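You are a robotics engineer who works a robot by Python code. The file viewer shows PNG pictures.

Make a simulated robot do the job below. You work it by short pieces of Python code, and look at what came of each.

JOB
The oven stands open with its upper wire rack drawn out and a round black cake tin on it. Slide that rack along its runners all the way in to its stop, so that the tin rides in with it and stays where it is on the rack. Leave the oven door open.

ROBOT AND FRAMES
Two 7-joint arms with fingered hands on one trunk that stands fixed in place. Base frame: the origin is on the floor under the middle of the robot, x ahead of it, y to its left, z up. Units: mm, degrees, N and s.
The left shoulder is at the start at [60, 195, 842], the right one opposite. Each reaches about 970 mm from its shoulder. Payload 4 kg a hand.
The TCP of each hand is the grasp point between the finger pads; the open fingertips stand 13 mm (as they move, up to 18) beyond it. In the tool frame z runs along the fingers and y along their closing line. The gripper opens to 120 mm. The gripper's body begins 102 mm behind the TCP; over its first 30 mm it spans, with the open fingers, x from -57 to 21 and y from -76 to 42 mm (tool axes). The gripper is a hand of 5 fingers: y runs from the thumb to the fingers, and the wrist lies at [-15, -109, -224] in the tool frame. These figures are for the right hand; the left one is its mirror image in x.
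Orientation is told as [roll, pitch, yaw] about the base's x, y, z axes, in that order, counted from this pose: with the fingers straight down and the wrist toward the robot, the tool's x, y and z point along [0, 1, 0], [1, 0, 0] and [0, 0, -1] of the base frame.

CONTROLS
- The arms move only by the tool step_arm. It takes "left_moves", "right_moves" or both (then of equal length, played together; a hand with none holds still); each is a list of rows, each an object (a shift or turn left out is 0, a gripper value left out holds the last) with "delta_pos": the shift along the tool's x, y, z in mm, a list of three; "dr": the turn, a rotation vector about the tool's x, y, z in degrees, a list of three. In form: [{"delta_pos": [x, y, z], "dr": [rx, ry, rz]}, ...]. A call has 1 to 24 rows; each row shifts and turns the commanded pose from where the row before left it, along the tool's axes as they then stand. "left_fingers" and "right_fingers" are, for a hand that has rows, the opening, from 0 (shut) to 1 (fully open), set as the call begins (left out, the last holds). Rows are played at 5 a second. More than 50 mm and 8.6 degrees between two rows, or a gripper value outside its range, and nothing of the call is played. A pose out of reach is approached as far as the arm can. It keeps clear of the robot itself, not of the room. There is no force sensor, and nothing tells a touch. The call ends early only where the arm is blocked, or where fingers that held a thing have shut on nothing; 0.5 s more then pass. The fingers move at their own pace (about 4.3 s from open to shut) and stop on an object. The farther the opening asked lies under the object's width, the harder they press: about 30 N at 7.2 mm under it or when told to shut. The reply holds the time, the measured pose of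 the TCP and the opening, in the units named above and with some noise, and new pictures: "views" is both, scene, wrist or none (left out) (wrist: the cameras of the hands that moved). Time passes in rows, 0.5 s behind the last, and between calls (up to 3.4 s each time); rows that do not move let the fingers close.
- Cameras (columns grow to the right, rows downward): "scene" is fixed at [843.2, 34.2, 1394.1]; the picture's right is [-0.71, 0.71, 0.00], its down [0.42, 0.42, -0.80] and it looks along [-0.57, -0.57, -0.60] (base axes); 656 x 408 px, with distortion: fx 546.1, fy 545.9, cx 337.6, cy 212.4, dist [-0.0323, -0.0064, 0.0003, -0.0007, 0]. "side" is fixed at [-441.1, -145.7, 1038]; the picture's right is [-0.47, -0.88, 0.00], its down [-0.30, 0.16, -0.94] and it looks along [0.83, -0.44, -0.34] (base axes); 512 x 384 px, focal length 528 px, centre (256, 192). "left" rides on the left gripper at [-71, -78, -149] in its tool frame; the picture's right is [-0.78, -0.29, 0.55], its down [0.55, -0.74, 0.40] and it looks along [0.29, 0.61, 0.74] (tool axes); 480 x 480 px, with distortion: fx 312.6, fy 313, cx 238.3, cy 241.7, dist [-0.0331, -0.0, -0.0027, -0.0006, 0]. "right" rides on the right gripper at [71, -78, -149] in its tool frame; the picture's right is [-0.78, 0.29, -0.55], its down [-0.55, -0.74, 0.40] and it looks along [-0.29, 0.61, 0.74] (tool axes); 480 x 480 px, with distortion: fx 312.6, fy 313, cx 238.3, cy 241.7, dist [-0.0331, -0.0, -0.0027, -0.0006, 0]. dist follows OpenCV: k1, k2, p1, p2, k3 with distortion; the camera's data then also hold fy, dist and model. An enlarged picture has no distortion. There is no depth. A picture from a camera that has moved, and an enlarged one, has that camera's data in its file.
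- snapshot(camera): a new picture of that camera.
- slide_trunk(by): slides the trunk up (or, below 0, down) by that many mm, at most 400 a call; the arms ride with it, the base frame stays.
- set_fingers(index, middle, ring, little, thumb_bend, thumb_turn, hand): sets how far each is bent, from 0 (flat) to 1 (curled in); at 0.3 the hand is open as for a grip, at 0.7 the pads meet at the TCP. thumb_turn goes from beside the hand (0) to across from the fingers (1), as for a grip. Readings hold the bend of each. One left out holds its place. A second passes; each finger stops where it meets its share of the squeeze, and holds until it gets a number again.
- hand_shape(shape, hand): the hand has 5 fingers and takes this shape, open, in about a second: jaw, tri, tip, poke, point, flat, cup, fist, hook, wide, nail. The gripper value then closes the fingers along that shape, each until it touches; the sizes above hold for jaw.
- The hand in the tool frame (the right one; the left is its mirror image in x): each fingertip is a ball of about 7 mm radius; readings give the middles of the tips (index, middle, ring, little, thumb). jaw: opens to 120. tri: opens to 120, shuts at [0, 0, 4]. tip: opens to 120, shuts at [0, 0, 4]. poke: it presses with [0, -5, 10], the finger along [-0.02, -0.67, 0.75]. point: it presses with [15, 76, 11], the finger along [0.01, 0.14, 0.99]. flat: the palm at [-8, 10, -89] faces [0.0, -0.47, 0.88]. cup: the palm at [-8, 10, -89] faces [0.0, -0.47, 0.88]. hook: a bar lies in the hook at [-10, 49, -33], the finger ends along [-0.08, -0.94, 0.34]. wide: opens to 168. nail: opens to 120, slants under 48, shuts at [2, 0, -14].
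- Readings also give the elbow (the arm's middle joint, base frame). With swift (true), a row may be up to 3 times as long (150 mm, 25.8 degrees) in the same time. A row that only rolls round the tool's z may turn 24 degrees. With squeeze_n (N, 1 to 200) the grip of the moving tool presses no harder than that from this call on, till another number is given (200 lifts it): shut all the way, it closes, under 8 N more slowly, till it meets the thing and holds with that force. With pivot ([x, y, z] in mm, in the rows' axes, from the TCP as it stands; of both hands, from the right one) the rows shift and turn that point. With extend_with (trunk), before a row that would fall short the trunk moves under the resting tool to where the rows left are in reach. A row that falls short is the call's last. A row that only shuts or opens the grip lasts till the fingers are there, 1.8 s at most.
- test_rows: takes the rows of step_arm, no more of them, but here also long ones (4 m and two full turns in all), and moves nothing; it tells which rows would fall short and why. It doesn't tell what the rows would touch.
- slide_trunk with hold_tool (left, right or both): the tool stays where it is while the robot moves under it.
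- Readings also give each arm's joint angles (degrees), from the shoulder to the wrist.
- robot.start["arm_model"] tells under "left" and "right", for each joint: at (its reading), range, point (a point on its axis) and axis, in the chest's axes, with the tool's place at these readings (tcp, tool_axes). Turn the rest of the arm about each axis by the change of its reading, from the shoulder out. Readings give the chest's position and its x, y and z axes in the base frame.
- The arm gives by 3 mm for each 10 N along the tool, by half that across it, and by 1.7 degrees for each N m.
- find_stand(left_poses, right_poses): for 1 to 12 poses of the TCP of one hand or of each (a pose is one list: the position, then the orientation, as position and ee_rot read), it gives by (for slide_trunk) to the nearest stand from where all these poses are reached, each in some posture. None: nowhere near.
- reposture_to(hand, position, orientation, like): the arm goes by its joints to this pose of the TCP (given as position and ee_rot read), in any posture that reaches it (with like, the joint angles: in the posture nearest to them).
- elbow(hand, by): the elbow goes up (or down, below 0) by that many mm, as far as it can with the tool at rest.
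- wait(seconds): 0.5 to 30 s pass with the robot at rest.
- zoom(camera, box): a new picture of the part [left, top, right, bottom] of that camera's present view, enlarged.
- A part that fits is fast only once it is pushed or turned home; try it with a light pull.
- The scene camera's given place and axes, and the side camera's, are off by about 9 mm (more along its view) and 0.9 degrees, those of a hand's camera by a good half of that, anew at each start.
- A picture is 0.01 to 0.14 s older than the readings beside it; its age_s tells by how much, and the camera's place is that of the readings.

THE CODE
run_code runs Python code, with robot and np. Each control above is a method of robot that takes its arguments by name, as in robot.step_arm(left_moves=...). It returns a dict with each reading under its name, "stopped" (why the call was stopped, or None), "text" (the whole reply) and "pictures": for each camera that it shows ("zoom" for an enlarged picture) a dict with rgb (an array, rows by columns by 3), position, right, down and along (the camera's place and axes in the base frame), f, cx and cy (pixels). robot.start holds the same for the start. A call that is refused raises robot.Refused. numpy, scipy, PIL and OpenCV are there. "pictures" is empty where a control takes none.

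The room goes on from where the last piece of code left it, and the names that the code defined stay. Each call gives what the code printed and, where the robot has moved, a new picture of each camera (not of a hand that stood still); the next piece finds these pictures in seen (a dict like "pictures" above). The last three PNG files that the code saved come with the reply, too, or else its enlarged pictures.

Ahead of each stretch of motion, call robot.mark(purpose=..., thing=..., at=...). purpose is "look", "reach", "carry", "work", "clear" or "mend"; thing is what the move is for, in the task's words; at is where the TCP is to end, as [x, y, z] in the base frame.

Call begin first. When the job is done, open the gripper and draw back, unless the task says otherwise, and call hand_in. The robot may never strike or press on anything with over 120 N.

Request:
begin()

```text
The code runs in /workdir/runs/start0.
time: 0.0
left_position: [674.7, -55.8, 854.4]
left_ee_rot: [0.1, 0.0, 0.1]
left_finger_gap: 119.6
left_shape: jaw
left_bend: [0.3, 0.3, 0.3, 0.3, 0.3, 0.97]
left_fingertips: [[-6.0, 66.8, 5.1], [11.9, 67.5, 5.2], [27.0, 68.4, 0.2], [43.1, 69.0, -17.5], [-0.3, -66.4, 1.9]]
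left_joint angles: [-65.0, 52.2, -50.8, 75.7, 3.8, 41.4, 27.1]
left_elbow: [211.6, 23.5, 1114.0]
right_position: [453.5, -527.2, 862.1]
right_ee_rot: [0.1, 0.1, 0.0]
right_finger_gap: 119.8
right_shape: jaw
right_bend: [0.3, 0.3, 0.3, 0.3, 0.3, 0.97]
right_fingertips: [[5.3, 67.1, 4.9], [-11.0, 66.9, 4.8], [-28.2, 68.1, -0.7], [-42.8, 68.8, -18.2], [0.2, -67.2, 2.8]]
right_joint angles: [29.5, -4.3, -0.8, 100.2, 5.5, 43.0, -39.7]
right_elbow: [69.1, -324.2, 1174.6]
trunk travel left (down, up): [-264.0, 326.0]
chest position: [0.9, -0.7, 841.5]
chest axes: [[1.0, -0.0004, -0.0015], [0.0004, 1.0, 0.0016], [0.0015, -0.0016, 1.0]]
at 0 s; pictures: scene, right, left, side
```

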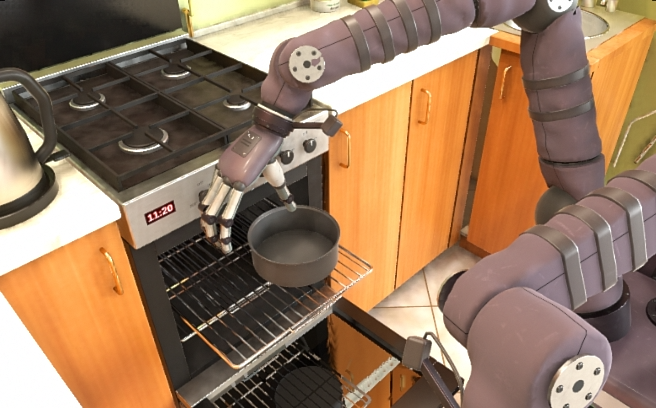

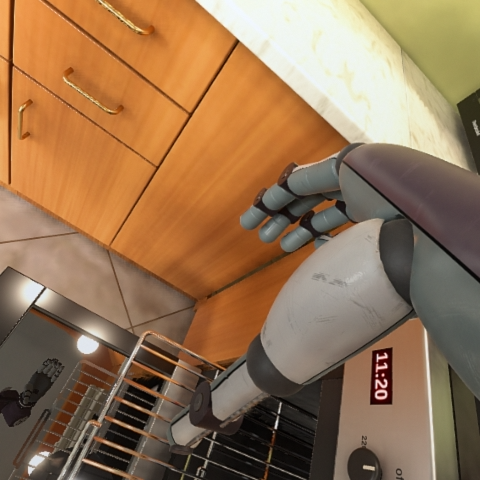

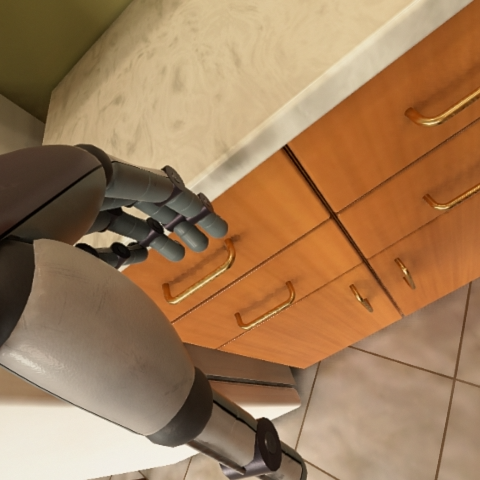

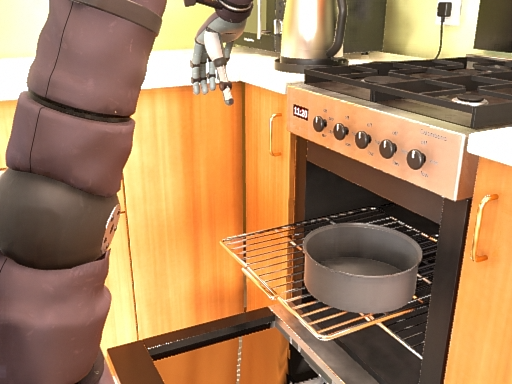

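```python
from PIL import Image
import cv2, json
print(robot.start.keys())
for k,p in robot.start['pictures'].items():
    print(k,{a:(np.round(b,4).tolist() if a not in('rgb','model') else (b if a=='model' else b.shape)) for a,b in p.items()})
print(robot.start['arm_model'])
Z={}
def zoom(name,cam,box):
    r=robot.zoom(camera=cam,box=box)
    p=r['pictures']['zoom']; Z[name]=p
    Image.fromarray(p['rgb']).save(name+'.png')
    print(name,{a:(np.round(b,4).tolist() if a not in('rgb','model') else (b if a=='model' else b.shape)) for a,b in p.items()})
    return p
zoom('sc1','scene',[130,180,400,408])
zoom('si1','side',[200,170,480,384])
zoom('r1','right',[0,280,240,480])
```

```text
dict_keys(['stopped', 'text', 'time', 'left_position', 'left_ee_rot', 'left_finger_gap', 'left_shape', 'left_bend', 'left_fingertips', 'left_joint angles', 'left_elbow', 'right_position', 'right_ee_rot', 'right_finger_gap', 'right_shape', 'right_bend', 'right_fingertips', 'right_joint angles', 'right_elbow', 'trunk travel left (down, up)', 'chest position', 'chest axes', 'pictures', 'arm_model'])
scene {'position': [843.2, 34.2, 1394.1], 'right': [-0.707, 0.7072, 0.0], 'down': [0.4213, 0.4212, -0.8032], 'along': [-0.568, -0.5679, -0.5957], 'f': 546.1, 'cx': 337.6, 'cy': 212.4, 'fy': 545.9, 'dist': [-0.0323, -0.0064, 0.0003, -0.0007, 0.0], 'model': 'radial', 'age_s': 0.087, 'rgb': (408, 656, 3)}
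right {'position': [374.7, -456.2, 1011.4], 'right': [0.2919, -0.7852, 0.5461], 'down': [-0.736, -0.5491, -0.396], 'along': [0.6109, -0.2863, -0.7382], 'f': 312.6, 'cx': 238.3, 'cy': 241.7, 'fy': 313.0, 'dist': [-0.0331, -0.0, -0.0027, -0.0006, 0.0], 'model': 'radial', 'age_s': 0.101, 'rgb': (480, 480, 3)}
left {'position': [596.9, -125.7, 1003.2], 'right': [-0.2893, -0.7841, -0.5491], 'down': [-0.7351, 0.5494, -0.3972], 'along': [0.6131, 0.2888, -0.7353], 'f': 312.6, 'cx': 238.3, 'cy': 241.7, 'fy': 313.0, 'dist': [-0.0331, -0.0, -0.0027, -0.0006, 0.0], 'model': 'radial', 'age_s': 0.096, 'rgb': (480, 480, 3)}
side {'position': [-441.1, -145.7, 1038.0], 'right': [-0.4661, -0.8848, 0.0], 'down': [-0.3044, 0.1603, -0.939], 'along': [0.8307, -0.4376, -0.344], 'f': 527.5, 'cx': 256.0, 'cy': 192.0, 'age_s': 0.121, 'rgb': (384, 512, 3)}
{'left': {'at': [-64.96, 52.15, -50.84, 75.74, 3.81, 41.37, 27.06], 'range': [[-129.0, 129.0], [-84.0, 118.0], [-147.0, 147.0], [2.0, 147.0], [-164.0, 164.0], [-115.0, 115.0], [-172.0, 172.0]], 'point': [[59.0, 138.7, -156.0], [58.7, 195.9, 0.1], [93.9, 147.3, 87.0], [208.7, 26.5, 272.7], [317.2, -22.6, 279.6], [562.6, -37.0, 239.1], [604.9, -37.1, 183.3]], 'axis': [[-0.0014, 0.3444, 0.9389], [0.9062, 0.3974, -0.1444], [-0.333, 0.4604, -0.8229], [0.3702, 0.8665, 0.335], [-0.9225, 0.3006, 0.2422], [0.3622, 0.891, 0.2737], [-0.604, 0.0007, 0.797]], 'slides': [False, False, False, False, False, False, False], 'tcp': [671.9, -52.3, 15.7], 'tool_axes': [[-0.0004, 1.0, -0.0011], [1.0, 0.0004, 0.0027], [0.0027, -0.0011, -1.0]]}, 'right': {'at': [29.5, -4.27, -0.78, 100.16, 5.54, 42.96, -39.7], 'range': [[-129.0, 129.0], [-84.0, 118.0], [-147.0, 147.0], [2.0, 147.0], [-164.0, 164.0], [-115.0, 115.0], [-172.0, 172.0]], 'point': [[59.0, -136.6, -155.5], [58.7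, -193.3, 0.7], [51.7, -225.7, 101.1], [67.8, -319.9, 331.5], [168.4, -383.9, 335.9], [342.0, -538.8, 246.9], [384.3, -538.9, 191.1]], 'axis': [[0.0014, 0.3414, -0.9399], [0.4919, 0.8181, 0.2979], [-0.0663, -0.306, 0.9497], [0.5037, 0.8114, 0.2966], [0.8596, -0.4362, -0.2663], [0.5097, 0.7701, 0.3837], [0.6034, -0.002, -0.7974]], 'slides': [False, False, False, False, False, False, False], 'tcp': [451.1, -524.3, 23.5], 'tool_axes': [[0.0004, 1.0, -0.0022], [1.0, -0.0004, 0.002], [0.002, -0.0022, -1.0]]}}
sc1 {'position': [843.2, 34.2, 1394.1], 'right': [-0.707, 0.7072, 0.0], 'down': [0.4213, 0.4212, -0.8032], 'along': [-0.568, -0.5679, -0.5957], 'f': 977.6, 'cx': 459.1, 'cy': 58.3, 'age_s': 0.087, 'rgb': (412, 656, 3)}
si1 {'position': [-441.1, -145.7, 1038.0], 'right': [-0.4661, -0.8848, 0.0], 'down': [-0.3044, 0.1603, -0.939], 'along': [0.8307, -0.4376, -0.344], 'f': 946.6, 'cx': 105.3, 'cy': 39.5, 'age_s': 0.121, 'rgb': (384, 512, 3)}
r1 {'position': [374.7, -456.2, 1011.4], 'right': [0.2919, -0.7852, 0.5461], 'down': [-0.736, -0.5491, -0.396], 'along': [0.6109, -0.2863, -0.7382], 'f': 596.9, 'cx': 476.3, 'cy': -7.4, 'age_s': 0.101, 'rgb': (480, 480, 3)}
at 0 s; pictures: sc1.png, si1.png, r1.png
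```

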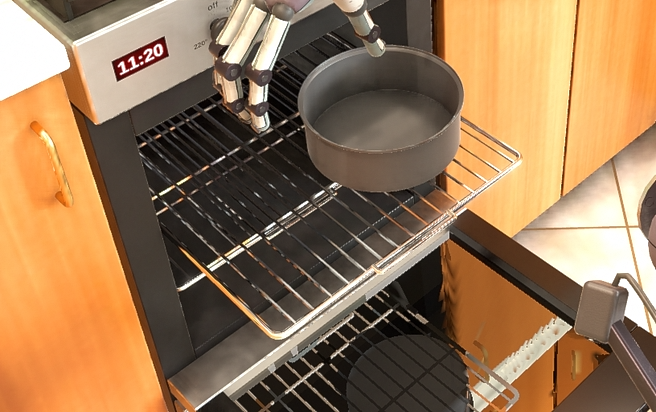

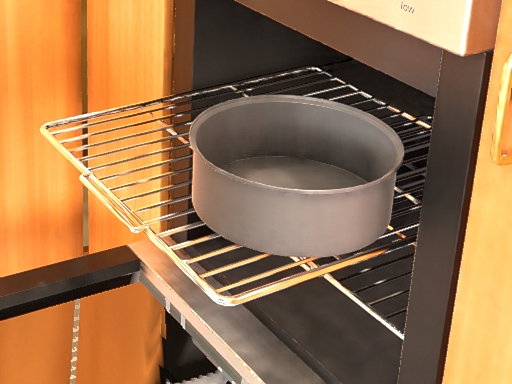

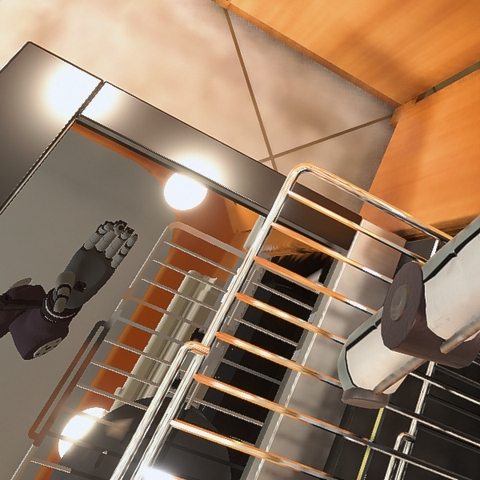

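```python
zoom('sc2','scene',[215,290,355,378])
zoom('si2','side',[210,225,350,345])
zoom('r2','right',[50,320,170,480])
```

```text
sc2 {'position': [843.2, 34.2, 1394.1], 'right': [-0.707, 0.7072, 0.0], 'down': [0.4213, 0.4212, -0.8032], 'along': [-0.568, -0.5679, -0.5957], 'f': 2534.4, 'cx': 572.8, 'cy': -360.7, 'age_s': 0.087, 'rgb': (412, 656, 3)}
si2 {'position': [-441.1, -145.7, 1038.0], 'right': [-0.4661, -0.8848, 0.0], 'down': [-0.3044, 0.1603, -0.939], 'along': [0.8307, -0.4376, -0.344], 'f': 1688.1, 'cx': 179.2, 'cy': -105.6, 'age_s': 0.121, 'rgb': (384, 512, 3)}
r2 {'position': [374.7, -456.2, 1011.4], 'right': [0.2919, -0.7852, 0.5461], 'down': [-0.736, -0.5491, -0.396], 'along': [0.6109, -0.2863, -0.7382], 'f': 885.5, 'cx': 613.9, 'cy': -223.0, 'age_s': 0.101, 'rgb': (480, 480, 3)}
at 0 s; pictures: sc2.png, si2.png, r2.png
```

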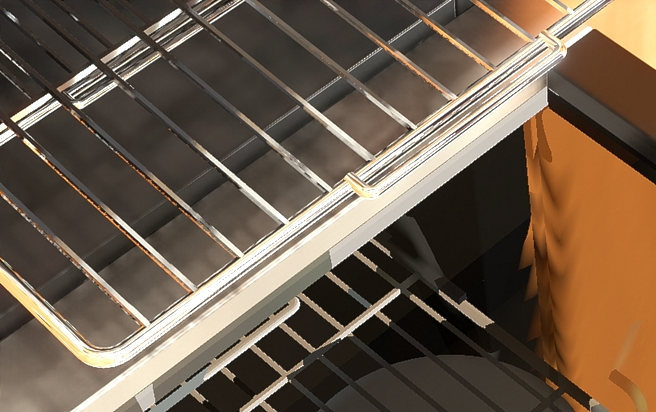

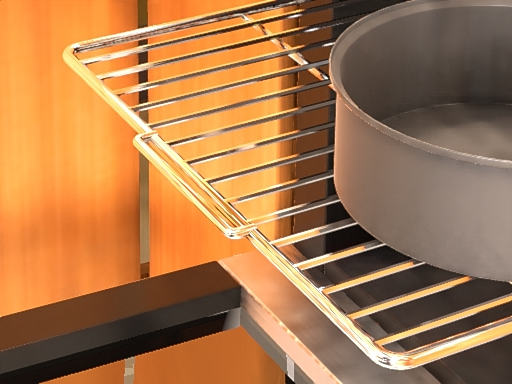

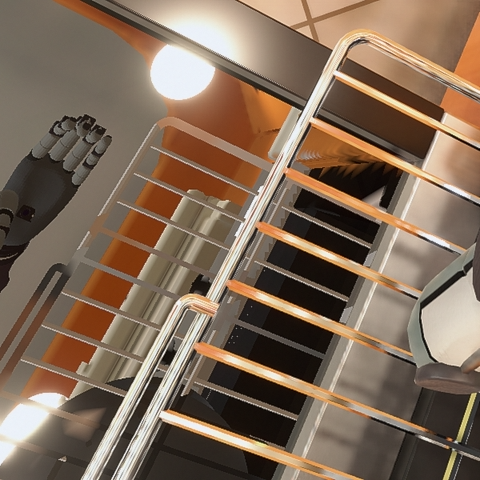

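```python
def ray(p,uv):
    u,v=uv
    f=p['f']; fy=p.get('fy',f)
    if 'dist' in p:
        K=np.array([[f,0,p['cx']],[0,fy,p['cy']],[0,0,1]])
        x,y=cv2.undistortPoints(np.array([[[u,v]]],float),K,np.array(p['dist']))[0,0]
    else:
        x,y=(u-p['cx'])/f,(v-p['cy'])/fy
    d=np.array(p['along'])+x*np.array(p['right'])+y*np.array(p['down'])
    return np.array(p['position'],float),d/np.linalg.norm(d)
def tri(*obs):
    A=np.zeros((3,3));b=np.zeros(3);rs=[ray(p,uv) for p,uv in obs]
    for o,d in rs:
        M=np.eye(3)-np.outer(d,d);A+=M;b+=M@o
    X=np.linalg.solve(A,b)
    return np.round(X,1),[round(float(np.linalg.norm(np.cross(X-o,d))),1) for o,d in rs]
def proj(p,X):
    d=np.array(X,float)-np.array(p['position'])
    x,y,z=d@np.array(p['right']),d@np.array(p['down']),d@np.array(p['along'])
    x/=z;y/=z
    if 'dist' in p:
        k1,k2,p1,p2,k3=p['dist'];r2=x*x+y*y;s=1+k1*r2+k2*r2*r2
        x,y=x*s+2*p1*x*y+p2*(r2+2*x*x),y*s+p1*(r2+2*y*y)+2*p2*x*y
    return np.array([p['f']*x+p['cx'],p.get('fy',p['f'])*y+p['cy']])
def onplane(p,uv,ax,val):
    o,d=ray(p,uv);return np.round(o+d*(val-o[ax])/d[ax],1)
S=robot.start['pictures']
print('far corner',tri((Z['sc2'],(97,357)),(Z['si2'],(69,51)),(Z['r2'],(352,38))))
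print('near corner',tri((Z['sc1'],(519,160)),(Z['si2'],(390,361))))
print('handle far root',tri((Z['sc2'],(351,178)),(Z['si2'],(155,135)),(Z['r2'],(214,308))))
print('handle far corner',tri((Z['sc2'],(368,192)),(Z['si2'],(137,140)),(Z['r2'],(186,301))))
print('handle near root',tri((Z['sc2'],(545,35)),(Z['si2'],(252,228))))
print('handle near corner',tri((Z['sc2'],(561,50)),(Z['si2'],(232,233))))
print('thumb right', proj(S['scene'],[453.5-67.2,-527.2,862.1-2.8]),proj(S['side'],[453.5-67.2,-527.2,862.1-2.8]),proj(S['right'],[453.5-67.2,-527.2,862.1-2.8]))
print('index right', proj(S['scene'],[453.5+67.2,-522.2,862.1-4.8]),proj(S['side'],[453.5+67.2,-522.2,862.1-4.8]),proj(S['right'],[453.5+67.2,-522.2,862.1-4.8]))
zoom('sc3','scene',[180,150,340,270])
zoom('si3','side',[170,40,330,160])
zoom('si4','side',[270,100,490,280])
```

```text
far corner (array([ 516.3, -561.8,  543.9]), [3.9, 3.2, 6.1])
near corner (array([ 130.5, -566.9,  538.8]), [3.5, 3.5])
handle far root (array([ 384.8, -560.6,  544.2]), [4.1, 3.7, 6.3])
handle far corner (array([ 384.2, -548.6,  544.3]), [4.4, 3.4, 5.9])
handle near root (array([ 261.4, -563.7,  543.8]), [2.7, 2.7])
handle near corner (array([ 262.7, -551.8,  543.4]), [2.8, 2.8])
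thumb right [292.55006602 212.7648666 ] [228.29261227 108.35024948] [185.64924949 440.79646645]
index right [227.36440249 252.97735986] [196.78182649  97.67301002] [252.79477419 227.31602393]
sc3 {'position': [843.2, 34.2, 1394.1], 'right': [-0.707, 0.7072, 0.0], 'down': [0.4213, 0.4212, -0.8032], 'along': [-0.568, -0.5679, -0.5957], 'f': 1866.5, 'cx': 593.8, 'cy': 214.0, 'age_s': 0.087, 'rgb': (412, 656, 3)}
si3 {'position': [-441.1, -145.7, 1038.0], 'right': [-0.4661, -0.8848, 0.0], 'down': [-0.3044, 0.1603, -0.939], 'along': [0.8307, -0.4376, -0.344], 'f': 1688.1, 'cx': 275.2, 'cy': 486.4, 'age_s': 0.121, 'rgb': (384, 512, 3)}
si4 {'position': [-441.1, -145.7, 1038.0], 'right': [-0.4661, -0.8848, 0.0], 'down': [-0.3044, 0.1603, -0.939], 'along': [0.8307, -0.4376, -0.344], 'f': 1125.4, 'cx': -8.5, 'cy': 196.3, 'age_s': 0.121, 'rgb': (384, 512, 3)}
at 0 s; pictures: sc3.png, si3.png, si4.png
```

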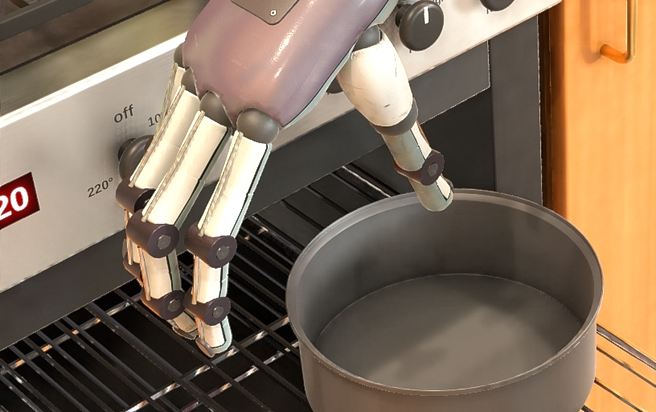

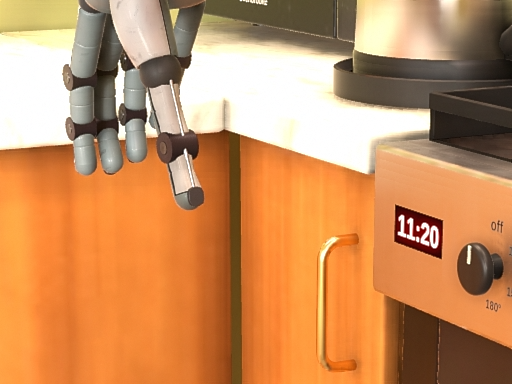

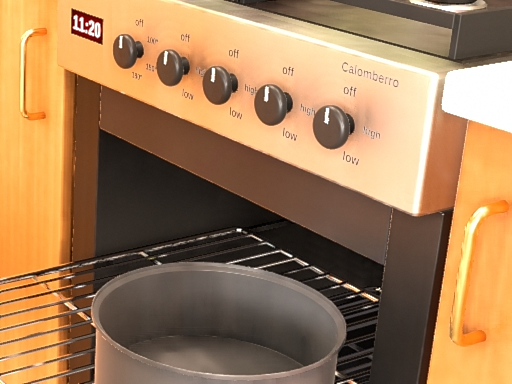

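```python
from scipy.spatial.transform import Rotation as Rot
R0=np.array([[0,1,0],[1,0,0],[0,0,-1]],float).T
def Rof(rpy): return Rot.from_euler('xyz',rpy,degrees=True).as_matrix()@R0
def rpyof(R): return Rot.from_matrix(R@R0.T).as_euler('xyz',degrees=True)
st=robot.start
Rr=Rof(st['right_ee_rot']);Pr=np.array(st['right_position'])
tips=[Pr+Rr@np.array(t) for t in st['right_fingertips']]
for n,t in zip('imrlt',tips): print(n,np.round(t,1),np.round(proj(Z['sc3'],t),1),np.round(proj(Z['si3'],t),1),np.round(proj(S['right'],t),1))
zoom('sc4','scene',[100,170,260,290])
zoom('si5','side',[90,270,330,384])
zoom('r3','right',[290,310,460,480])
```

```text
i [ 520.6 -521.9  857.1] [217.3 353.4] [ 85.3 184.9] [252.2 227.3]
m [ 520.4 -538.2  857.2] [195.9 336.1] [110.3 182.7] [269.6 240.1]
r [ 521.6 -555.4  862.6] [169.5 310.3] [135.2 171.2] [292.4 248.9]
l [ 522.3 -570.   880.1] [143.9 266. ] [155.8 140.7] [324.5 249.9]
t [ 386.3 -527.   859.4] [440.1 215.2] [186.2 218.5] [185.4 440.7]
sc4 {'position': [843.2, 34.2, 1394.1], 'right': [-0.707, 0.7072, 0.0], 'down': [0.4213, 0.4212, -0.8032], 'along': [-0.568, -0.5679, -0.5957], 'f': 1860.0, 'cx': 867.2, 'cy': 145.5, 'age_s': 0.087, 'rgb': (412, 656, 3)}
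si5 {'position': [-441.1, -145.7, 1038.0], 'right': [-0.4661, -0.8848, 0.0], 'down': [-0.3044, 0.1603, -0.939], 'along': [0.8307, -0.4376, -0.344], 'f': 1125.4, 'cx': 354.1, 'cy': -25.6, 'age_s': 0.121, 'rgb': (384, 512, 3)}
r3 {'position': [374.7, -456.2, 1011.4], 'right': [0.2919, -0.7852, 0.5461], 'down': [-0.736, -0.5491, -0.396], 'along': [0.6109, -0.2863, -0.7382], 'f': 826.2, 'cx': -135.7, 'cy': -181.3, 'age_s': 0.101, 'rgb': (480, 480, 3)}
at 0 s; pictures: sc4.png, si5.png, r3.png
```

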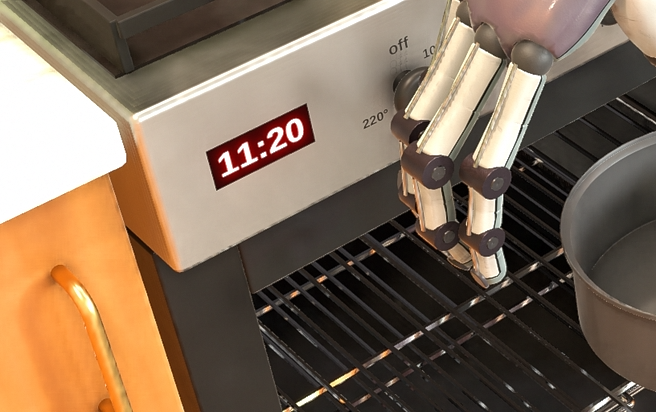

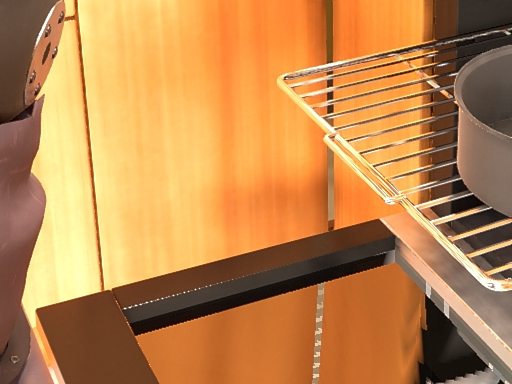

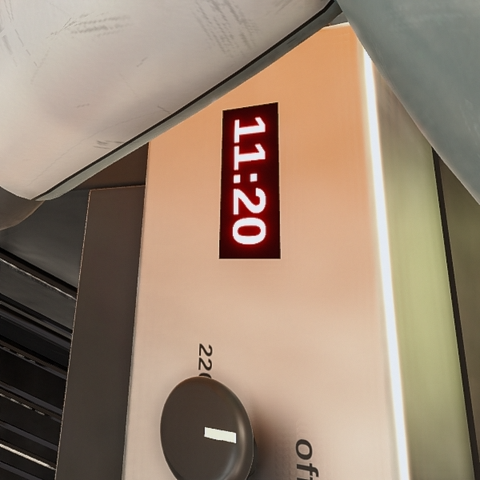

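```python
from scipy.optimize import least_squares
camof=lambda n:{'sc':'scene','si':'side'}.get(n[:2],'right')
Z['r0']=S['right'];Z['sc0']=S['scene'];Z['si0']=S['side']
pts={
'farc':[('sc2',(97,357)),('si2',(69,51)),('r2',(352,38))],
'nearc':[('sc1',(519,160)),('si2',(390,361))],
'hfr':[('sc2',(351,178)),('si2',(155,135)),('r2',(214,308))],
'hfc':[('sc2',(368,192)),('si2',(137,140)),('r2',(186,301))],
'hnr':[('sc2',(545,35)),('si2',(252,228))],
'hnc':[('sc2',(561,50)),('si2',(232,233))],
'clkTL':[('sc4',(206,151)),('si3',(395,204)),('r3',(277,102))],
'clkTR':[('sc4',(307,103)),('si3',(443,220)),('r3',(280,258))],
'clkBR':[('sc4',(315,142)),('si3',(442,259)),('r3',(219,258))],
'clkBL':[('sc4',(216,191)),('si3',(394,241)),('r3',(222,110))],
}
known=[(tips[0],[('sc3',(214,339)),('si3',(85,163)),('r0',(250,222))]),(tips[1],[('si3',(112,162)),('r0',(267,235))]),(tips[2],[('si3',(137,152)),('r0',(289,244))]),(tips[4],[('sc3',(436,197)),('si3',(189,197))])]
def corr(p,c):
    q=dict(p);A=np.array([p['right'],p['down'],p['along']]).T
    A2=A@Rot.from_rotvec(np.radians(c[3:])).as_matrix()
    q['position']=np.array(p['position'])+A@c[:3]
    q['right'],q['down'],q['along']=A2.T
    return q
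names=list(pts);cams=['scene','side','right']
x0=np.concatenate([np.zeros(18)]+[tri(*[(Z[n],uv) for n,uv in pts[k]])[0] for k in names])
def res(x):
    C={c:x[6*i:6*i+6] for i,c in enumerate(cams)};r=[]
    for c in cams:
        s=0.55 if c=='right' else 1
        r+=list(C[c]/(s*np.array([5,5,8,.55,.55,.55])))
    for i,k in enumerate(names):
        for n,uv in pts[k]: r+=list((proj(corr(Z[n],C[camof(n)]),x[18+3*i:21+3*i])-uv)/2)
    for X,ob in known:
        for n,uv in ob: r+=list((proj(corr(Z[n],C[camof(n)]),X)-uv)/3)
    return np.array(r)
sol=least_squares(res,x0);x=sol.x
C={c:x[6*i:6*i+6] for i,c in enumerate(cams)}
print({c:np.round(v,2) for c,v in C.items()},np.abs(sol.fun).max())
for i,k in enumerate(names): print(k,np.round(x[18+3*i:21+3*i],1))
cz=lambda n:corr(Z[n],C[camof(n)])
T=lambda *o:tri(*[(cz(n),uv) for n,uv in o])
print('panel BL',T(('sc4',(179,271)),('si3',(375,290))))
print('panel TL',T(('sc4',(133,115)),('si3',(378,147)),('r3',(362,24))))
print('opening TL',T(('sc4',(252,293)),('si4',(100,129)),('r3',(89,190))))
print('knob1',T(('si3',(474,268)),('r3',(204,435))))
print('door far corner',T(('si5',(37,310)),('r1',(28,42))))
print('door far strip',T(('si5',(112,289)),('r1',(104,82))))
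print('door hinge far',T(('si5',(380,219)),('sc1',(168,381)),('r1',(363,221))))
```

```text
{'scene': array([ 2.1 , -1.36, -4.16, -0.62,  0.02,  0.16]), 'side': array([ 0.24,  1.15,  7.7 , -0.52, -0.09, -0.16]), 'right': array([ 1.02,  2.62, -1.41, -0.32,  0.17,  0.02])} 2.0249889393418528
farc [ 518.4 -564.8  528.4]
nearc [ 132.  -564.2  527.8]
hfr [ 384.5 -562.1  531.1]
hfc [ 383.7 -550.1  531. ]
hnr [ 262.9 -561.5  532.1]
hnc [ 264.1 -549.6  531.7]
clkTL [ 540.9 -752.9  809. ]
clkTR [ 480.8 -752.8  809.3]
clkBR [ 481.  -753.4  783. ]
clkBL [ 541.3 -753.   782.9]
panel BL (array([ 570.7, -756.8,  742. ]), [0.2, 0.2])
panel TL (array([ 570.5, -756.8,  844.1]), [1.4, 1.3, 0.3])
opening TL (array([ 525.3, -783.3,  680.2]), [0.6, 0.6, 0.3])
knob1 (array([ 420.1, -737.2,  791.7]), [0.2, 0.2])
door far corner (array([ 569.3, -307.2,  301.3]), [0.8, 0.8])
door far strip (array([ 569.4, -386.3,  300.3]), [0.5, 0.5])
door hinge far (array([ 572.8, -726.2,  299.4]), [17.5, 32.5, 15.6])
at 0 s; pictures: none, as the robot has not moved
```

```python
zoom('sc5','scene',[190,260,290,335])
zoom('r4','right',[150,420,240,480])
zoom('si6','side',[330,270,450,375])
print('rack rear far',onplane(cz('si1'),(318,68),2,528),onplane(cz('si4'),(240,230),2,528))
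# tin rim fit
rim={'sc1':[(299,103),(463,92),(385,151),(400,46),(330,141),(440,132),(325,63),(445,62)],'si1':[(189,137),(404,152),(290,96),(300,194),(230,177),(375,183),(225,104),(370,114)]}
def rr(q):
    r=[]
    for n,l in rim.items():
        for uv in l:
            o,d=ray(cz(n),uv);X=o+d*(q[2]-o[2])/d[2];r.append(np.hypot(X[0]-q[0],X[1]-q[1])-q[3])
    return r
s=least_squares(rr,[240,-690,600,100]);print('tin',np.round(s.x,1),np.round(s.fun,1));tin0=s.x
```

```text
sc5 {'position': [843.2, 34.2, 1394.1], 'right': [-0.707, 0.7072, 0.0], 'down': [0.4213, 0.4212, -0.8032], 'along': [-0.568, -0.5679, -0.5957], 'f': 2980.9, 'cx': 862.2, 'cy': -260.2, 'age_s': 0.087, 'rgb': (412, 656, 3)}
r4 {'position': [374.7, -456.2, 1011.4], 'right': [0.2919, -0.7852, 0.5461], 'down': [-0.736, -0.5491, -0.396], 'along': [0.6109, -0.2863, -0.7382], 'f': 1622.7, 'cx': 470.2, 'cy': -844.8, 'age_s': 0.101, 'rgb': (480, 480, 3)}
si6 {'position': [-441.1, -145.7, 1038.0], 'right': [-0.4661, -0.8848, 0.0], 'down': [-0.3044, 0.1603, -0.939], 'along': [0.8307, -0.4376, -0.344], 'f': 1929.2, 'cx': -234.1, 'cy': -285.3, 'age_s': 0.121, 'rgb': (384, 512, 3)}
rack rear far [ 516.9 -986.6  528. ] [ 519.7 -982.4  528. ]
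tin [ 230.1 -714.1  607.   105.7] [-0.4 -2.5 -0.2  1.  -1.3 -2.4 -0.8 -0.5  1.3 -2.   1.6  3.9  2.6 -1.6
 -1.   2.3]
at 0 s; pictures: sc5.png, r4.png, si6.png
```

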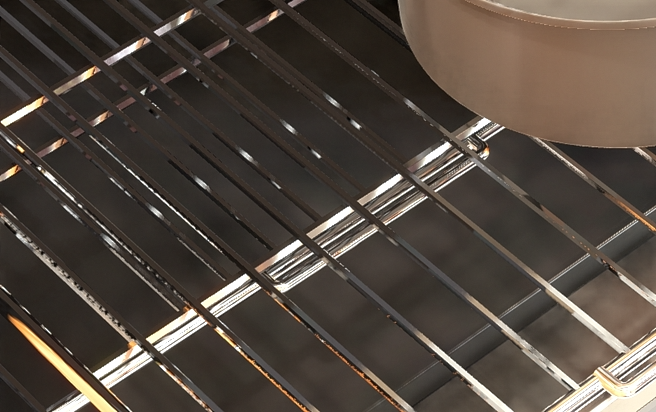

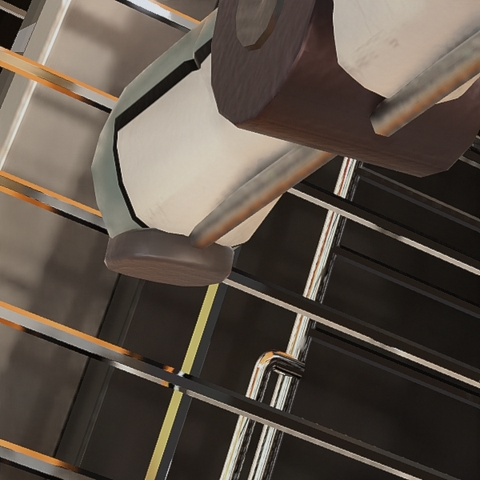

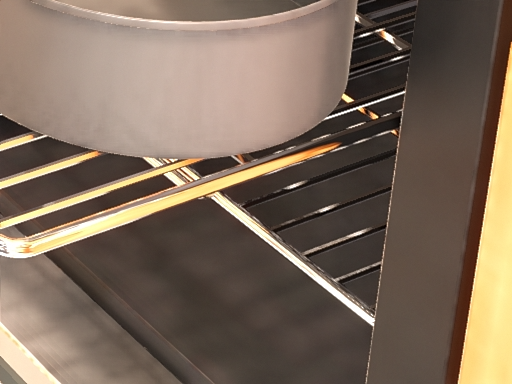

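```python
print('low handle far corner',T(('sc5',(280,286)),('r4',(268,360))), onplane(cz('sc5'),(280,286),0,384))
print('low handle near corner',onplane(cz('sc5'),(484,152),0,264))
for z in (420,430,440,450): print(z,onplane(cz('si6'),(372,318),2,z),onplane(cz('si6'),(222,200),2,z),onplane(cz('sc5'),(200,314),2,z),onplane(cz('r4'),(330,240),2,z))

AM=robot.start['arm_model']['right']
def fk(q,chest=np.array([0.9,-0.7,841.5])):
    Rm=np.eye(3);t=np.zeros(3);P=[]
    for i in range(7):
        p=np.array(AM['point'][i]);a=np.array(AM['axis'][i])
        P.append(Rm@p+t+chest)
        Ri=Rot.from_rotvec(a/np.linalg.norm(a)*np.radians(q[i]-AM['at'][i])).as_matrix()
        t=Rm@(p-Ri@p)+t;Rm=Rm@Ri
    return Rm@np.array(AM['tcp'])+t+chest,Rm@np.array(AM['tool_axes']).T,np.array(P)
def rows_from(P0,Rs0,poses):
    rows=[];P,R=np.array(P0,float),Rs0
    for Pn,Rn in poses:
        rows.append({'delta_pos':np.round(R.T@(np.array(Pn)-P),3).tolist(),'dr':np.round(np.degrees(Rot.from_matrix(R.T@Rn).as_rotvec()),3).tolist()})
        P,R=np.array(Pn,float),Rn
    return rows
for pitch in (-30,-45,-60):
  for yaw in (-90,-75):
    R=Rof([0,pitch,yaw])
    print(pitch,yaw,'z',np.round(R[:,2],2),'y',np.round(R[:,1],2),'wrist',np.round(R@[-15,-109,-224]),'cam',np.round(R@[71,-78,-149]))
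    r=robot.test_rows(right_moves=rows_from(Pr,Rr,[([335,-500,525],R),([335,-800,525],R)]))
    print(r['text'])
```

```text
low handle far corner (array([ 384.2, -788.9,  404.9]), [0.8, 0.8]) [ 384.  -787.9  405. ]
low handle near corner [ 264.  -792.8  399.6]
420 [ 122.3 -780.6  420. ] [ 234.3 -780.2  420. ] [ 425.  -786.9  420. ] [ 422. -791.  420.]
430 [ 113.3 -770.3  430. ] [ 223.4 -769.9  430. ] [ 429.3 -778.4  430. ] [ 421.1 -785.4  430. ]
440 [ 104.2 -760.   440. ] [ 212.5 -759.7  440. ] [ 433.6 -770.   440. ] [ 420.3 -779.8  440. ]
450 [  95.1 -749.7  450. ] [ 201.6 -749.4  450. ] [ 437.9 -761.6  450. ] [ 419.5 -774.2  450. ]
-30 -90 z [ 0.   -0.5  -0.87] y [ 0.   -0.87  0.5 ] wrist [-15. 206. 139.] cam [ 71. 142.  90.]
every row is in reach
right fingertips at the last pose, as now bent (base frame): [[341.0, -860.0, 556.0], [324.0, -860.0, 556.0], [307.0, -858.0, 560.0], [292.0, -850.0, 576.0], [335.0, -743.0, 491.0]]
-30 -75 z [ 0.13 -0.48 -0.87] y [ 0.22 -0.84  0.5 ] wrist [-68. 195. 139.] cam [ 32. 156.  90.]
every row is in reach
right fingertips at the last pose, as now bent (base frame): [[356.0, -856.0, 556.0], [340.0, -861.0, 556.0], [323.0, -864.0, 560.0], [306.0, -860.0, 577.0], [320.0, -744.0, 491.0]]
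-45 -90 z [ 0.   -0.71 -0.71] y [ 0.   -0.71  0.71] wrist [-15. 235.  81.] cam [ 71. 161.  50.]
every row is in reach
right fingertips at the last pose, as now bent (base frame): [[341.0, -850.0, 570.0], [324.0, -850.0, 570.0], [307.0, -847.0, 574.0], [292.0, -835.0, 588.0], [335.0, -754.0, 477.0]]
-45 -75 z [ 0.18 -0.68 -0.71] y [ 0.18 -0.68  0.71] wrist [-75. 224.  81.] cam [ 27. 173.  50.]
every row is in reach
right fingertips at the last pose, as now bent (base frame): [[354.0, -847.0, 570.0], [337.0, -851.0, 570.0], [320.0, -853.0, 574.0], [303.0, -845.0, 588.0], [323.0, -755.0, 477.0]]
-60 -90 z [ 0.   -0.87 -0.5 ] y [ 0.   -0.5   0.87] wrist [-15. 248.  18.] cam [ 71. 168.   7.]
every row is in reach
right fingertips at the last pose, as now bent (base frame): [[341.0, -837.0, 582.0], [324.0, -837.0, 582.0], [307.0, -833.0, 585.0], [292.0, -818.0, 595.0], [335.0, -768.0, 467.0]]
-60 -75 z [ 0.22 -0.84 -0.5 ] y [ 0.13 -0.48  0.87] wrist [-79. 236.  18.] cam [ 25. 181.   7.]
right hand would fall short: row 1, 2 (row 1: joint 4 at its end (1 is at the shoulder); short by 183.0 mm and 47.0 degrees; another posture of the arm reaches the last pose; with extend_with the robot looks for a place from which the rows are in reach)
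right fingertips at the last pose, as now bent (base frame): [[350.0, -834.0, 582.0], [334.0, -839.0, 582.0], [317.0, -839.0, 585.0], [298.0, -829.0, 595.0], [327.0, -769.0, 467.0]]
at 0 s; pictures: scene, side
```

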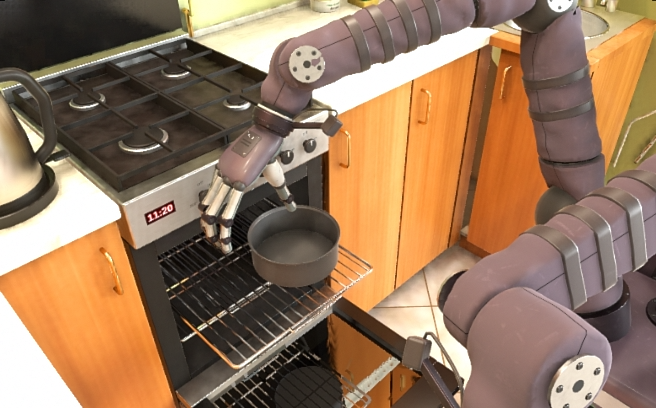

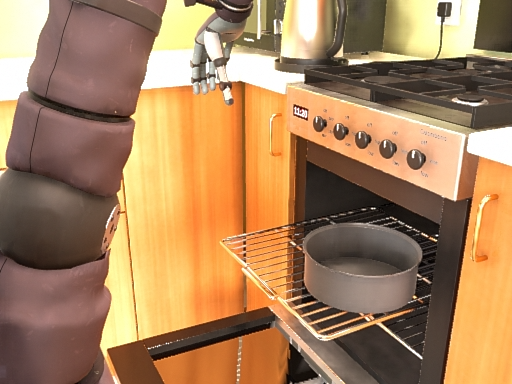

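```python
for n,uv,y in [('MCP',(256,127),-512),('PIP',(211,247),-518),('DIP',(206,309),-520.5),('tip',(214,339),-522)]:
    X=onplane(cz('sc3'),uv,1,y);print(n,np.round(Rr.T@(X-Pr),1))
print('PIP',Rr.T@(T(('sc3',(211,247)),('si3',(80,78)))[0]-Pr))
print('DIP',Rr.T@(T(('sc3',(206,309)),('si3',(81,128)))[0]-Pr))
print('tip',Rr.T@(T(('sc3',(214,339)),('si3',(85,163)))[0]-Pr))
from scipy.spatial.transform import Slerp
Rp=Rof([0,-40,-90])
def bez(Ps,s):
    Ps=[np.array(p,float) for p in Ps]
    while len(Ps)>1: Ps=[(1-s)*a+s*b for a,b in zip(Ps,Ps[1:])]
    return Ps[0]
def ease(n): 
    t=np.arange(1,n+1)/n; return 3*t**2-2*t**3
ctrl=[Pr,[410,-500,760],[325,-460,540],[325,-508,520]]
ss=np.linspace(0,1,400);cur=np.array([bez(ctrl,s) for s in ss]);L=np.r_[0,np.cumsum(np.linalg.norm(np.diff(cur,axis=0),axis=1))]
sl=Slerp([0,1],Rot.from_matrix([Rr,Rp]))
e=ease(22)
poses=[(bez(ctrl,np.interp(k*L[-1],L,ss)),sl(k).as_matrix()) for k in e]
reach_rows=rows_from(Pr,Rr,poses)
for (P,R),r in zip(poses,reach_rows): print(np.round(P),np.round(rpyof(R)),'wrist',np.round(P+R@[-15,-109,-224]),round(np.linalg.norm(r['delta_pos']),1),round(np.linalg.norm(r['dr']),1))
print(robot.test_rows(right_moves=rows_from(Pr,Rr,poses+[([325,-785,520],Rp)]))['text'])
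```

```text
MCP [ 15.4  37.5 -97.6]
PIP [  9.3  63.9 -45.9]
DIP [  6.7  69.8 -13.5]
tip [ 5.2 67.5  6.1]
PIP [  9.08081529  63.91926835 -46.29585216]
DIP [  7.52743041  70.4726655  -15.70990798]
tip [ 6.29234419 68.2077501   4.39195065]
[ 453. -527.  860.] [-0. -0. -1.] wrist [ 343. -540. 1084.] 2.3 0.6
[ 450. -525.  854.] [-1. -1. -2.] wrist [ 338. -534. 1077.] 6.5 1.7
[ 446. -523.  845.] [-1. -2. -4.] wrist [ 331. -523. 1066.] 10.3 2.7
[ 441. -520.  833.] [-2. -3. -7.] wrist [ 322. -510. 1052.] 13.7 3.5
[ 435. -516.  818.] [ -4.  -4. -11.] wrist [ 311. -493. 1033.] 16.7 4.3
[ 428. -512.  800.] [ -5.  -6. -15.] wrist [ 301. -473. 1011.] 19.2 4.9
[ 420. -508.  781.] [ -6.  -9. -20.] wrist [ 290. -452.  986.] 21.3 5.5
[ 412. -504.  760.] [ -7. -11. -25.] wrist [ 281. -429.  959.] 23.0 5.9
[ 403. -500.  737.] [ -8. -14. -31.] wrist [ 274. -405.  929.] 24.3 6.3
[ 394. -497.  714.] [ -9. -17. -36.] wrist [ 268. -382.  897.] 25.1 6.5
[ 385. -493.  691.] [ -9. -20. -42.] wrist [ 265. -359.  864.] 25.6 6.6
[ 376. -490.  667.] [ -9. -23. -48.] wrist [ 265. -338.  831.] 25.6 6.6
[ 367. -488.  644.] [ -9. -26. -54.] wrist [ 266. -320.  798.] 25.1 6.5
[ 358. -486.  621.] [ -8. -28. -60.] wrist [ 269. -303.  766.] 24.3 6.3
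[ 350. -486.  599.] [ -7. -31. -65.] wrist [ 274. -291.  735.] 23.0 5.9
[ 343. -486.  579.] [ -6. -33. -71.] wrist [ 280. -281.  707.] 21.3 5.5
[ 337. -488.  561.] [ -5. -35. -76.] wrist [ 286. -275.  681.] 19.2 4.9
[ 332. -491.  546.] [ -3. -37. -81.] wrist [ 293. -272.  659.] 16.7 4.3
[ 328. -495.  533.] [ -2. -38. -84.] wrist [ 299. -272.  642.] 13.7 3.5
[ 326. -501.  525.] [ -1. -39. -87.] wrist [ 304. -275.  630.] 10.3 2.7
[ 325. -506.  521.] [ -0. -40. -89.] wrist [ 308. -279.  623.] 6.5 1.7
[ 325. -508.  520.] [  0. -40. -90.] wrist [ 310. -281.  622.] 2.3 0.6
every row is in reach
right fingertips at the last pose, as now bent (base frame): [[331.0, -839.0, 561.0], [314.0, -839.0, 561.0], [297.0, -837.0, 565.0], [282.0, -826.0, 580.0], [325.0, -735.0, 477.0]]
at 0 s; pictures: scene, side
```

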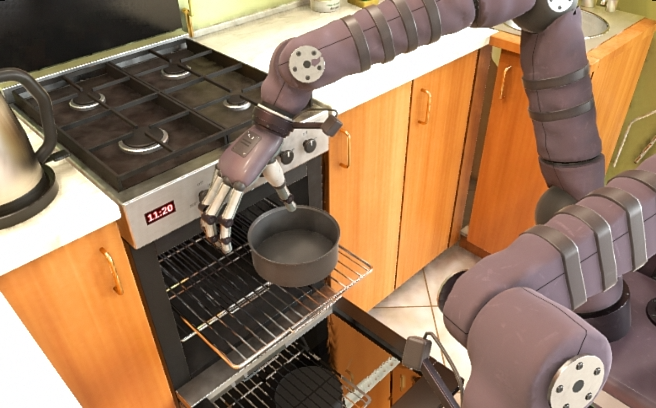

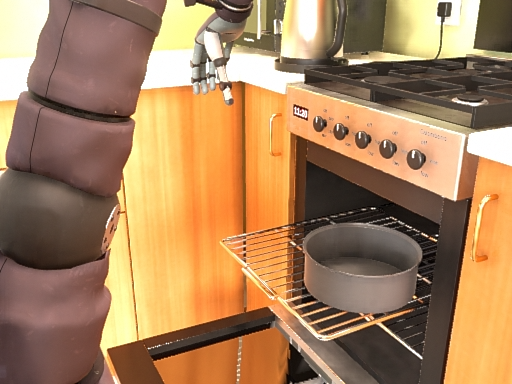

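```python
robot.mark(purpose="reach",thing="upper wire rack",at=[325,-508,520])
r=robot.step_arm(right_moves=reach_rows,right_fingers=0.0)
print(r['text']);last=r
zoom('sc6','scene',[230,270,390,390])
zoom('si7','side',[170,220,330,340])
zoom('r5','right',[120,220,340,440])
```

```text
time: 8.1
left_position: [674.7, -55.6, 854.4]
left_ee_rot: [0.2, 0.1, 0.1]
left_finger_gap: 119.6
left_shape: jaw
left_bend: [0.3, 0.3, 0.3, 0.3, 0.3, 0.97]
left_fingertips: [[-6.0, 66.8, 5.1], [11.9, 67.5, 5.2], [27.0, 68.4, 0.2], [43.1, 69.0, -17.5], [-0.3, -66.4, 1.9]]
left_joint angles: [-65.0, 52.2, -50.8, 75.7, 3.8, 41.4, 27.1]
left_elbow: [211.6, 23.5, 1114.0]
right_position: [326.4, -509.2, 521.2]
right_ee_rot: [0.3, -40.1, -90.3]
right_finger_gap: 0.0
right_shape: jaw
right_bend: [0.71, 0.71, 0.71, 0.71, 0.71, 1.0]
right_fingertips: [[5.6, 4.2, 5.1], [-11.6, 1.8, 3.5], [-26.5, 4.2, -0.3], [-43.4, 7.3, -14.4], [-0.3, -5.6, 3.1]]
right_joint angles: [41.5, 54.1, 15.3, 126.1, 55.9, -107.2, -7.2]
right_elbow: [293.7, -437.8, 942.4]
right joints allow a turn about the tool's z of: [260.0, -360.0]
trunk travel left (down, up): [-264.0, 326.0]
chest position: [1.2, -0.7, 841.6]
chest axes: [[1.0, 0.0, -0.0019], [0.0, 1.0, 0.0015], [0.0019, -0.0015, 1.0]]
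sc6 {'position': [843.2, 34.2, 1394.1], 'right': [-0.707, 0.7072, 0.0], 'down': [0.4213, 0.4212, -0.8032], 'along': [-0.568, -0.5679, -0.5957], 'f': 1861.2, 'cx': 422.2, 'cy': -196.5, 'age_s': 0.115, 'rgb': (412, 656, 3)}
si7 {'position': [-441.1, -145.7, 1038.0], 'right': [-0.4661, -0.8848, 0.0], 'down': [-0.3044, 0.1603, -0.939], 'along': [0.8307, -0.4376, -0.344], 'f': 1688.1, 'cx': 275.2, 'cy': -89.6, 'age_s': 0.116, 'rgb': (384, 512, 3)}
r5 {'position': [395.6, -353.6, 583.6], 'right': [-0.7879, 0.1303, 0.6018], 'down': [-0.5449, 0.3075, -0.7801], 'along': [-0.2867, -0.9426, -0.1713], 'f': 667.1, 'cx': 257.9, 'cy': 46.5, 'age_s': 0.095, 'rgb': (480, 480, 3)}
at 8 s; pictures: scene, right, side, sc6.png, si7.png, r5.png
```

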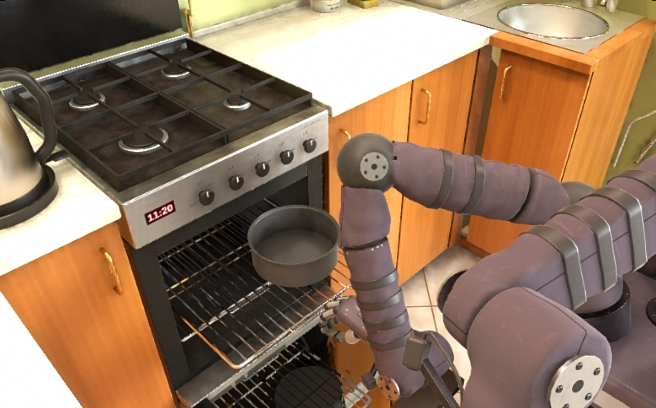

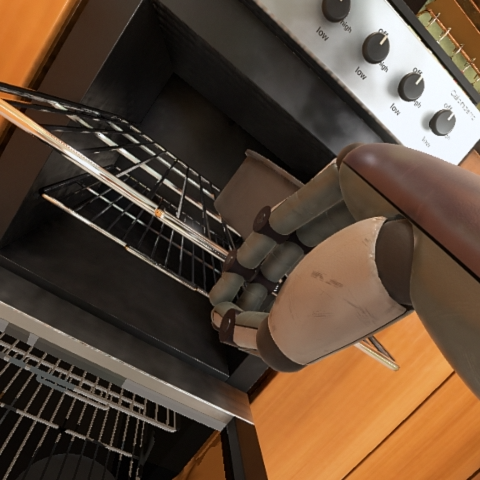

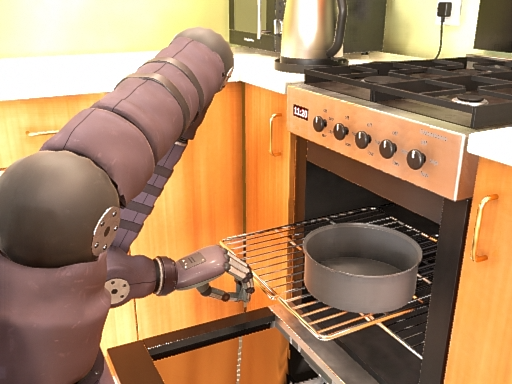

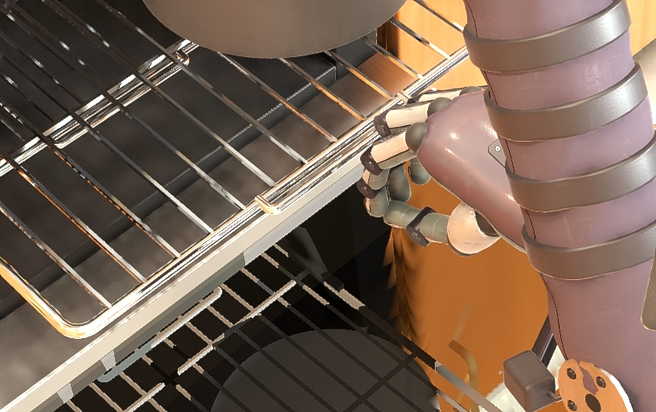

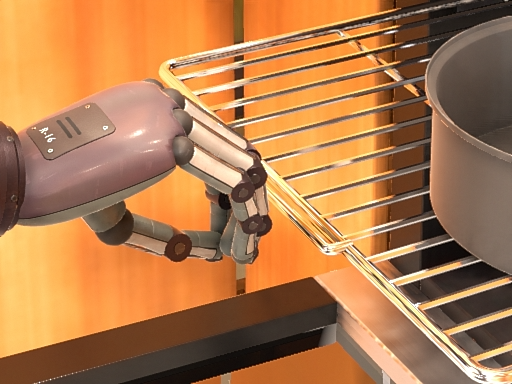

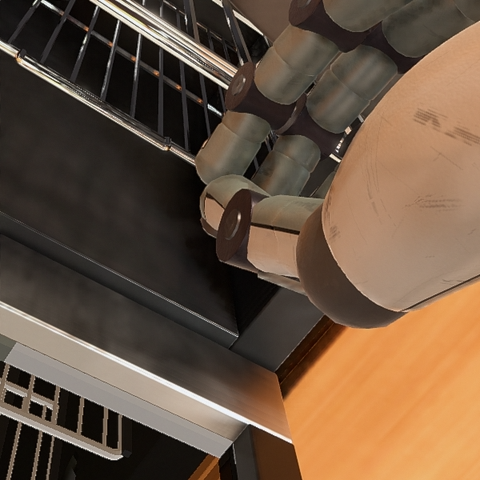

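```python
zoom('r6','right',[130,190,270,330])
Z['r7']=seen['right']
print('pred handle far corner',proj(cz('r6'),[383.7,-550.1,531]),proj(cz('r7'),[383.7,-550.1,531]))
print('hfc',T(('r7',(160,213)),('r2',(186,301))),T(('r7',(160,213)),('r2',(186,301)),('sc2',(368,192)),('si2',(137,140))))
print('near corner',proj(cz('r7'),[132,-564.2,527.8]))
print('low handle far',T(('r5',(21,60)),('r4',(268,360)),('sc5',(280,286))),'near',T(('r5',(164,148)),('sc5',(484,152))))
P=np.array(last['right_position']);R=Rof(last['right_ee_rot'])
for t in last['right_fingertips']:
    X=P+R@t;print(np.round(X,1),np.round(proj(cz('r6'),X)),np.round(proj(cz('sc6'),X)),np.round(proj(cz('si7'),X)))
print('index DIP',onplane(cz('r5'),(239,87),0,342),'PIP',onplane(cz('r7'),(261,220),0,345))
```

```text
r6 {'position': [395.6, -353.6, 583.6], 'right': [-0.7879, 0.1303, 0.6018], 'down': [-0.5449, 0.3075, -0.7801], 'along': [-0.2867, -0.9426, -0.1713], 'f': 1063.8, 'cx': 371.3, 'cy': 176.4, 'age_s': 0.095, 'rgb': (480, 480, 3)}
pred handle far corner [106.49961011  87.40838258] [160.5940978  215.49799234]
hfc (array([ 384.4, -549.8,  532.2]), [0.5, 0.5]) (array([ 384. , -550. ,  531.5]), [1.1, 0.2, 0.3, 0.8])
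near corner [393.78825144 368.34812989]
low handle far (array([ 383.6, -790.5,  402.3]), [0.5, 1.2, 0.9]) near (array([ 265.5, -791.8,  400.5]), [0.9, 0.9])
[ 332.  -515.7  520. ] [309. 355.] [374. 206.] [220. 224.]
[ 314.8 -512.8  519.6] [388. 413.] [398. 193.] [228. 240.]
[ 299.9 -512.2  524. ] [469. 437.] [416. 176.] [239. 247.]
[ 282.9 -505.4  536.7] [597. 450.] [443. 153.] [241. 244.]
[ 326.1 -506.9  515.2] [324. 418.] [391. 214.] [210. 240.]
index DIP [ 342.  -509.6  541.7] PIP [ 345.  -500.4  570.5]
at 8 s; pictures: r6.png
```

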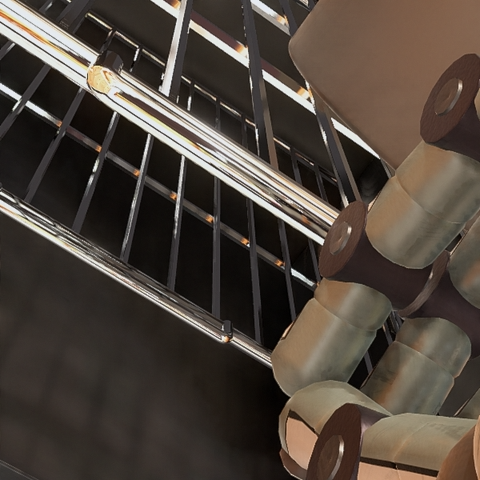

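```python
cmdP=np.array([325,-508,520.]);cmdR=Rp
def prof(n,a=3,b=3):
    v=np.ones(n)
    for i in range(a): v[i]=min(v[i],(i+1)/(a+1))
    for i in range(b): v[-1-i]=min(v[-1-i],(i+1)/(b+1))
    return np.cumsum(v)/v.sum()
def line(to,k,**kw):
    global cmdP,last
    to=np.array(to,float)
    rows=rows_from(cmdP,cmdR,[(cmdP+(to-cmdP)*s,cmdR) for s in k])
    last=robot.step_arm(right_moves=rows,**kw);cmdP=to
    print('stopped',last['stopped'])
    print('\n'.join(l for l in last['text'].split('\n') if not l.startswith('left')))
robot.mark(purpose="work",thing="upper wire rack",at=[325,-776,520])
line([325,-620,520],prof(12))
zoom('sc8','scene',[160,190,380,340])
zoom('si8','side',[230,190,470,350])
zoom('r8','right',[130,190,330,390])
```

```text
stopped None
time: 10.8
right_position: [324.2, -618.5, 522.4]
right_ee_rot: [0.2, -40.0, -90.4]
right_finger_gap: 0.0
right_shape: jaw
right_bend: [0.71, 0.72, 0.71, 0.71, 0.7, 1.0]
right_fingertips: [[5.7, 2.6, 5.0], [-11.7, -0.6, 3.0], [-26.5, 4.2, -0.3], [-43.4, 7.3, -14.4], [0.0, -6.9, 3.3]]
right_joint angles: [43.8, 47.4, 4.9, 119.2, 48.2, -91.0, -12.2]
right_elbow: [267.1, -450.1, 973.9]
right joints allow a turn about the tool's z of: [360.0, -150.0]
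trunk travel left (down, up): [-264.0, 326.0]
chest position: [1.1, -0.7, 841.5]
chest axes: [[1.0, -0.0001, -0.0017], [0.0001, 1.0, 0.0015], [0.0017, -0.0015, 1.0]]
sc8 {'position': [843.2, 34.2, 1394.1], 'right': [-0.707, 0.7072, 0.0], 'down': [0.4213, 0.4212, -0.8032], 'along': [-0.568, -0.5679, -0.5957], 'f': 1491.3, 'cx': 513.4, 'cy': 61.4, 'age_s': 0.119, 'rgb': (412, 656, 3)}
si8 {'position': [-441.1, -145.7, 1038.0], 'right': [-0.4661, -0.8848, 0.0], 'down': [-0.3044, 0.1603, -0.939], 'along': [0.8307, -0.4376, -0.344], 'f': 1125.4, 'cx': 55.5, 'cy': 25.6, 'age_s': 0.12, 'rgb': (384, 512, 3)}
r8 {'position': [396.0, -462.2, 587.0], 'right': [-0.7861, 0.132, 0.6038], 'down': [-0.5468, 0.3067, -0.779], 'along': [-0.288, -0.9426, -0.1689], 'f': 739.9, 'cx': 259.7, 'cy': 123.0, 'age_s': 0.099, 'rgb': (480, 480, 3)}
at 11 s; pictures: scene, right, side, sc8.png, si8.png, r8.png
```

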